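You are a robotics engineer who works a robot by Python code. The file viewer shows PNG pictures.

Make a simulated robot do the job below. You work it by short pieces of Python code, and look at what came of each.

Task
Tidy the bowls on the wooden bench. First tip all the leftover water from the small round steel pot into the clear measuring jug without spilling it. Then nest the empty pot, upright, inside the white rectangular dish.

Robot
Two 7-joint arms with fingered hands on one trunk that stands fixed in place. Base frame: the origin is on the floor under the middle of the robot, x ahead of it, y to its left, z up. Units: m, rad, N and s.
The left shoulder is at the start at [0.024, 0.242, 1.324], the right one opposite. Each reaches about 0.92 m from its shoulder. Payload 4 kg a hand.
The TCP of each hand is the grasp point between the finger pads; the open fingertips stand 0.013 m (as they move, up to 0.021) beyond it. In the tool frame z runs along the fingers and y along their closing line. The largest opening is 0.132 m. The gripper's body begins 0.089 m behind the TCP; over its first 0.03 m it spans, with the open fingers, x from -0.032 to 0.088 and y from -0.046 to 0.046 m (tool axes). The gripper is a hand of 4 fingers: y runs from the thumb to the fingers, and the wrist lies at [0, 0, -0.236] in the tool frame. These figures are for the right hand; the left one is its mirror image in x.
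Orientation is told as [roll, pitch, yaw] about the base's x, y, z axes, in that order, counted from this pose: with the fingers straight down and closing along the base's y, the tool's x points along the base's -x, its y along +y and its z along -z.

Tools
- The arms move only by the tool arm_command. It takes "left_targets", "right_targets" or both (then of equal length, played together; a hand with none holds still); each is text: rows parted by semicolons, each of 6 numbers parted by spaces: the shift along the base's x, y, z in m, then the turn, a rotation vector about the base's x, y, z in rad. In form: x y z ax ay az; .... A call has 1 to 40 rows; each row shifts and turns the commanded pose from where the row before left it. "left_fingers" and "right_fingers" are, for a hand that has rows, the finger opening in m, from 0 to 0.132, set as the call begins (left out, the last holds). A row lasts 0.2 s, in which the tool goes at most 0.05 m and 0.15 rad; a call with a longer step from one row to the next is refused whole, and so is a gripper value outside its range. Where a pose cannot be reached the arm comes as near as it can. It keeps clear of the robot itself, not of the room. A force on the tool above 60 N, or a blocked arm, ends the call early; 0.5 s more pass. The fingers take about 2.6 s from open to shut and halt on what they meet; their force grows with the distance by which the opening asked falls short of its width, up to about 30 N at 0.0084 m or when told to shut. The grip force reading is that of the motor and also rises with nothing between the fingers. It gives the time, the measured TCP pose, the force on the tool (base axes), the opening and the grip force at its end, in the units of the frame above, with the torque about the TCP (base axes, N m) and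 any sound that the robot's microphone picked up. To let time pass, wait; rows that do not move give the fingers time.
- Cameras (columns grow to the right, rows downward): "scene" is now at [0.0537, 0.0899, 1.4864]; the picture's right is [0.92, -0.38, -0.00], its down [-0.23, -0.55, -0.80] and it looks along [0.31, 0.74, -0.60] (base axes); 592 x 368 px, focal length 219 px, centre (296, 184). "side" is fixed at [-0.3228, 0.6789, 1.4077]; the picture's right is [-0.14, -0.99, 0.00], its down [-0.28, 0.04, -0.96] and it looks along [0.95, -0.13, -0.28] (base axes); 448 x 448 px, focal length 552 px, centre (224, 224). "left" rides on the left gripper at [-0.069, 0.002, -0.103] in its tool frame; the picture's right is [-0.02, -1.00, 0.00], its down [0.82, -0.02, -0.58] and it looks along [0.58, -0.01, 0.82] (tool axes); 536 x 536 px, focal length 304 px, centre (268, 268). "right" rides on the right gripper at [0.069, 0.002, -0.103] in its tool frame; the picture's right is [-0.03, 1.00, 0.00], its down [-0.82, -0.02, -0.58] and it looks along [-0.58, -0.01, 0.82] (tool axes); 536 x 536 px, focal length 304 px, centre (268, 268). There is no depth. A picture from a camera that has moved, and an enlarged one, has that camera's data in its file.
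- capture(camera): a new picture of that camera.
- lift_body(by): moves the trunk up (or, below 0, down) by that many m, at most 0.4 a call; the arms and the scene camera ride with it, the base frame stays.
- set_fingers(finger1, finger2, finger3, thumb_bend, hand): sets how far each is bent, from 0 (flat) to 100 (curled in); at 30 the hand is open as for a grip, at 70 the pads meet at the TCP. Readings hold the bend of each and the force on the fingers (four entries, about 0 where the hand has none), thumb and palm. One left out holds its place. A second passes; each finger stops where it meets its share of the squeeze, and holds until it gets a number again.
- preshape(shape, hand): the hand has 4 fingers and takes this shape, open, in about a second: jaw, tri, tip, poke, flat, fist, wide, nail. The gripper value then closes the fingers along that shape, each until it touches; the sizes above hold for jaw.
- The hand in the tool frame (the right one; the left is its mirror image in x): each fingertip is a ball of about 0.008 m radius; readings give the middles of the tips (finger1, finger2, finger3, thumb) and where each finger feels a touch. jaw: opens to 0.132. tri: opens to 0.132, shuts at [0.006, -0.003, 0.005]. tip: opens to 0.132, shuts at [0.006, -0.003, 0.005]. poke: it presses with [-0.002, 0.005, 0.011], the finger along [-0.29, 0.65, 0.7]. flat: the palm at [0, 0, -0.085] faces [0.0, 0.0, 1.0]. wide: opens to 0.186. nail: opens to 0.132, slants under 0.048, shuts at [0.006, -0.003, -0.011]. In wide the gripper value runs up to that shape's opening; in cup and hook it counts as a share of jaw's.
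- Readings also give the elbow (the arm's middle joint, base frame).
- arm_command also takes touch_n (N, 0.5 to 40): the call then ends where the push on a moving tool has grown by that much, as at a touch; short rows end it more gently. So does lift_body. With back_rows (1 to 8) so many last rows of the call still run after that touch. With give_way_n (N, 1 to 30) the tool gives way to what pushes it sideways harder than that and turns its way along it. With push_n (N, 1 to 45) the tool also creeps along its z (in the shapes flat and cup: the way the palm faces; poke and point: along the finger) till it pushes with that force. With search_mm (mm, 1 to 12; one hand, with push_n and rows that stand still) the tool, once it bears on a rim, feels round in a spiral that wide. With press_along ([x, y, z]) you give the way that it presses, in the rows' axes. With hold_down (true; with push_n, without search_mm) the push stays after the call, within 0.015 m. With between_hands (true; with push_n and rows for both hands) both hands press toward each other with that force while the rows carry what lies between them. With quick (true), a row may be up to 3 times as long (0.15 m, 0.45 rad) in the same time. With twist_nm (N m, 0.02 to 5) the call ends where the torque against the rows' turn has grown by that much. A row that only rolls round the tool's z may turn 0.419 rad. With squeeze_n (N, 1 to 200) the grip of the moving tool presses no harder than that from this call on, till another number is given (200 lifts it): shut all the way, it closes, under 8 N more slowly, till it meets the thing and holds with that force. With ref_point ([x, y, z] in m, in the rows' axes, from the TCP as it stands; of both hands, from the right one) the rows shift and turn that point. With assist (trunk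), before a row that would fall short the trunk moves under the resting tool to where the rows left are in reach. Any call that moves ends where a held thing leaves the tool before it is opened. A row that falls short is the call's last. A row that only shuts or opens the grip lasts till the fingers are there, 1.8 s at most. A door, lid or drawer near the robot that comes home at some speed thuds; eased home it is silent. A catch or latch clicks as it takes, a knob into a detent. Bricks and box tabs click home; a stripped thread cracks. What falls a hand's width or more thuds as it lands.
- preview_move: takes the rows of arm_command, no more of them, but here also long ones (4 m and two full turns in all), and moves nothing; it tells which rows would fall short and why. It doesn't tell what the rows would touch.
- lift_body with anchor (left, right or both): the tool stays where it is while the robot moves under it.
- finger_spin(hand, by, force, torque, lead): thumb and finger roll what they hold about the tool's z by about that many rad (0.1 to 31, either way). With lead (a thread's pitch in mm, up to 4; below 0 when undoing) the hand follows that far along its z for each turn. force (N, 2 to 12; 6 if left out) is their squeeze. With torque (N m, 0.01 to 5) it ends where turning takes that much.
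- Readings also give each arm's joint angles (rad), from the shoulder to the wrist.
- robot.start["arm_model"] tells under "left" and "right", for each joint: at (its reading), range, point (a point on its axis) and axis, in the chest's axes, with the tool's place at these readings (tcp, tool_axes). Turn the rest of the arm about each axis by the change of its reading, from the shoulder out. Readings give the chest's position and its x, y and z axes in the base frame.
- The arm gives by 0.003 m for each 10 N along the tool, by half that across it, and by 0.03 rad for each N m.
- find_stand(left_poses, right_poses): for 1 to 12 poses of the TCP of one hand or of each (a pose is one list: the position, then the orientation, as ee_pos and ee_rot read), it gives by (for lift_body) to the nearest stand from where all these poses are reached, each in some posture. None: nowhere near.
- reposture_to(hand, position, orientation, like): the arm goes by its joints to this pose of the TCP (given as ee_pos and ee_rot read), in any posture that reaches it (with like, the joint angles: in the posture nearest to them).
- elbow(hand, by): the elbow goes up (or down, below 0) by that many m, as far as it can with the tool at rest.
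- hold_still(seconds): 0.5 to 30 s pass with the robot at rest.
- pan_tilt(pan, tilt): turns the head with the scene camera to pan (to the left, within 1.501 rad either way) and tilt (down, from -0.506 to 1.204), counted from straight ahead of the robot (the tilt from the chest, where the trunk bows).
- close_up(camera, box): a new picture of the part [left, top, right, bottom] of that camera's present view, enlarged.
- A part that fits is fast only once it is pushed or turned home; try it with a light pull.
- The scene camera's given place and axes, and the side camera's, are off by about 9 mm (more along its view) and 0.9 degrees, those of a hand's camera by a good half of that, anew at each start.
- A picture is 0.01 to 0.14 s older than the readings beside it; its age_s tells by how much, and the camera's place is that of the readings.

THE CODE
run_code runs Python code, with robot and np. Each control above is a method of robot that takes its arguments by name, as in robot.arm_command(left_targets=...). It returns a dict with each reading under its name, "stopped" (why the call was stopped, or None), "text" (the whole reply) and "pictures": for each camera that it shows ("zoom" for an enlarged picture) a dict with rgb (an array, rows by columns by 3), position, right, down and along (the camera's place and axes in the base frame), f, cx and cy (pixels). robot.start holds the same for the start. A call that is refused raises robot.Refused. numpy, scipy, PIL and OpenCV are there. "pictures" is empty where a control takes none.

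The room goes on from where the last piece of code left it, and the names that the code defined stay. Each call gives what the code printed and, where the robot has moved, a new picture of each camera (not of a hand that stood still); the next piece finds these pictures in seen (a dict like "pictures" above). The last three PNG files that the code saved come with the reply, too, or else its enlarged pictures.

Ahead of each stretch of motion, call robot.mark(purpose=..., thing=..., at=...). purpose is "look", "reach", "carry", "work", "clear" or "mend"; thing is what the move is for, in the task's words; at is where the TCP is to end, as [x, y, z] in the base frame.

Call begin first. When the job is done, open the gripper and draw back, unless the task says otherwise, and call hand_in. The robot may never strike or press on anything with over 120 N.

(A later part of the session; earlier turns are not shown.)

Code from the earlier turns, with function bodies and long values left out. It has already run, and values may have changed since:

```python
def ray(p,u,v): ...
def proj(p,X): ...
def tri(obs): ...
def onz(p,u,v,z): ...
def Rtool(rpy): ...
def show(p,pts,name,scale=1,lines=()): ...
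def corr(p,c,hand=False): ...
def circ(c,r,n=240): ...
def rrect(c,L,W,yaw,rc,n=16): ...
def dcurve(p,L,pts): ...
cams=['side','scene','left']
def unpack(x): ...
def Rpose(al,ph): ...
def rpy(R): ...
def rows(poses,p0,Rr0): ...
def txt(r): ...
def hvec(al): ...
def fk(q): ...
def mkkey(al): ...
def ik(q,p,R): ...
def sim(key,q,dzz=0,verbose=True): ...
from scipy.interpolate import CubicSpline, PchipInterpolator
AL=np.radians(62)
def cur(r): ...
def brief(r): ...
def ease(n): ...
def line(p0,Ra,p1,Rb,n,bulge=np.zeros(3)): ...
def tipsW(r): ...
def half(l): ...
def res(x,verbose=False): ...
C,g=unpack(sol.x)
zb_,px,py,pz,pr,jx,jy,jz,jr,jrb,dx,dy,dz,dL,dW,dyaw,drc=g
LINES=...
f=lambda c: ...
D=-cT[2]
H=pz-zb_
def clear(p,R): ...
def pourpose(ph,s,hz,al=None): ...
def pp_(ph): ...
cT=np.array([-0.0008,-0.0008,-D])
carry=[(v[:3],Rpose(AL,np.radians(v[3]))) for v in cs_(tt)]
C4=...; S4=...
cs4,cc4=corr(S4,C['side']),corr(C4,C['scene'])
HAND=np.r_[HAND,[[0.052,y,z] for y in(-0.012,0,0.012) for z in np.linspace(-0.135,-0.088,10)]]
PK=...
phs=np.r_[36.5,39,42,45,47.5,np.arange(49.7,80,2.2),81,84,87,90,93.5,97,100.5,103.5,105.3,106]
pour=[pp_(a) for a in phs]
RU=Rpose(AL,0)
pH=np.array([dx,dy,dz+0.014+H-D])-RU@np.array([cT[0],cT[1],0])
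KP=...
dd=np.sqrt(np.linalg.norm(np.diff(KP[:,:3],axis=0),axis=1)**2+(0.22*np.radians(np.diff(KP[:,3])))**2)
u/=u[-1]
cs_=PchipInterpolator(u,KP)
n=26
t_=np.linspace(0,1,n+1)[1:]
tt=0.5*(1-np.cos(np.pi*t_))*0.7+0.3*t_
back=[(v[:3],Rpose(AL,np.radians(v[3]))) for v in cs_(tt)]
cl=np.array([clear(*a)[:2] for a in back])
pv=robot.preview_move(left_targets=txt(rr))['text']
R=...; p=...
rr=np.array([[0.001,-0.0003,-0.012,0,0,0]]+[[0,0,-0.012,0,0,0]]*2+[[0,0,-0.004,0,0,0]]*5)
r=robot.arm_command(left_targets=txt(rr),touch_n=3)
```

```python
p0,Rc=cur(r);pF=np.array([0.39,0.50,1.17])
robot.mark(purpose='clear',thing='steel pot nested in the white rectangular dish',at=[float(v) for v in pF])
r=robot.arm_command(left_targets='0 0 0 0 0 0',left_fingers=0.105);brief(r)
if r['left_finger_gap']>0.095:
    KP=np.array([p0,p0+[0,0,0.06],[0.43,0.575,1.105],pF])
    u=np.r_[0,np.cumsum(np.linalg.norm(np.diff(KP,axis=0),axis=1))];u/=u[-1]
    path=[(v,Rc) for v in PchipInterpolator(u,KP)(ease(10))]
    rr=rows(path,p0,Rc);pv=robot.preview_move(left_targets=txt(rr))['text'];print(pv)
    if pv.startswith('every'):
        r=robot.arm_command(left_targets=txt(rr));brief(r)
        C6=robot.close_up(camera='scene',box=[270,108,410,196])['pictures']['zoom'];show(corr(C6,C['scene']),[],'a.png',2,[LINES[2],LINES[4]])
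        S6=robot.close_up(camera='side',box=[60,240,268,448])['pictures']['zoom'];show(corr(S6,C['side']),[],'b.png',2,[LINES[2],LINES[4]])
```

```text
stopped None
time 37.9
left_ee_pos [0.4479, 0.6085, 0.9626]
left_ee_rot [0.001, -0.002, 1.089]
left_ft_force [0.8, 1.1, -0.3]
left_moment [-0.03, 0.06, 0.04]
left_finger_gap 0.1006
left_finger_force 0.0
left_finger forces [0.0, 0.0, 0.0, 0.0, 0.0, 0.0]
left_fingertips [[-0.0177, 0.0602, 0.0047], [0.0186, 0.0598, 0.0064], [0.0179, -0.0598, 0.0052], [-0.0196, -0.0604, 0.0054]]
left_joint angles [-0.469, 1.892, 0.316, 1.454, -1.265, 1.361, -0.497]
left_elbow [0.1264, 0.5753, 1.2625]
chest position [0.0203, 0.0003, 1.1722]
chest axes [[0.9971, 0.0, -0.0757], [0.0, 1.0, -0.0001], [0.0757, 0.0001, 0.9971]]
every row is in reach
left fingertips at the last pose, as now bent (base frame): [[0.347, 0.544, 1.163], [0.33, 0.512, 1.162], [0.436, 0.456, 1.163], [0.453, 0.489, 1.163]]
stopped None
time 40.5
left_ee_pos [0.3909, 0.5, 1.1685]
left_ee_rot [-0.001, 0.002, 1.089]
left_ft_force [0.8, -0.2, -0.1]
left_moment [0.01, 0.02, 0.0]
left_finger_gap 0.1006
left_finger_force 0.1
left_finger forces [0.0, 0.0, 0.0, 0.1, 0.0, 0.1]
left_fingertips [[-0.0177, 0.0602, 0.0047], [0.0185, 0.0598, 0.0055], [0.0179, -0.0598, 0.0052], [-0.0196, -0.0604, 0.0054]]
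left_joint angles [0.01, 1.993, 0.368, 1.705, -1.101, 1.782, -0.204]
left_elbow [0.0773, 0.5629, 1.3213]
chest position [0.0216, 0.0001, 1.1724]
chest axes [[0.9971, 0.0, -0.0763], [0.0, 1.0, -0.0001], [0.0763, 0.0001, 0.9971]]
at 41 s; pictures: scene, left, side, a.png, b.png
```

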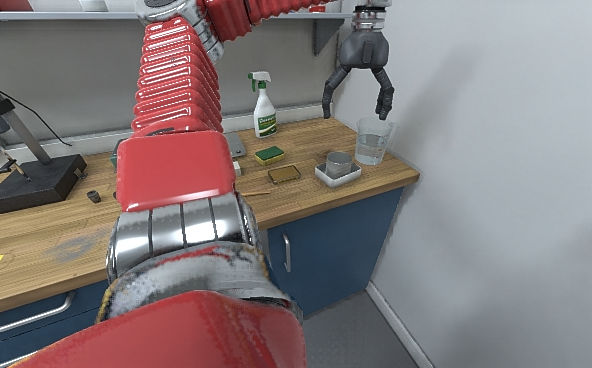

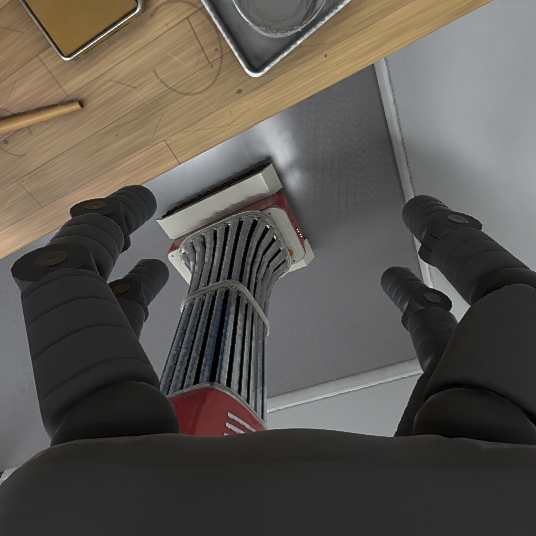

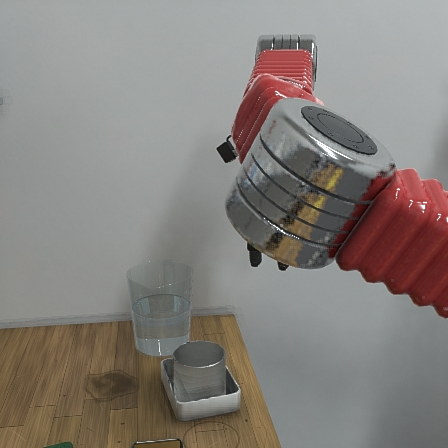

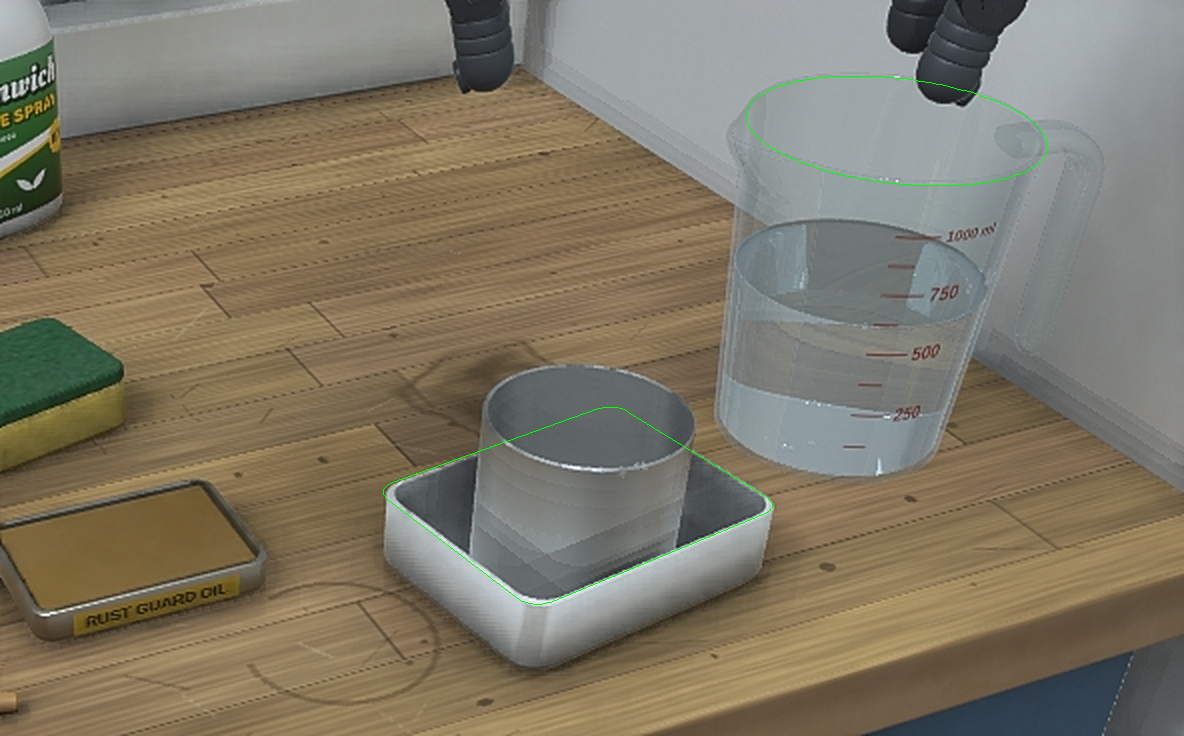

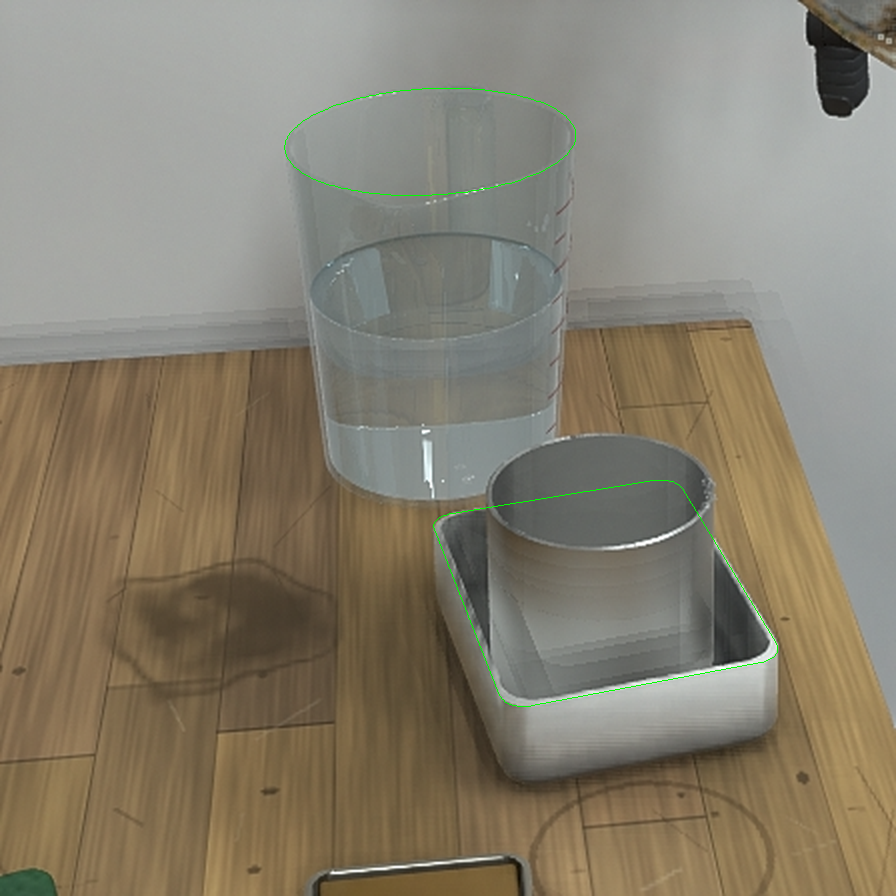

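Request:
hand_in()

```text
Handed in.
```

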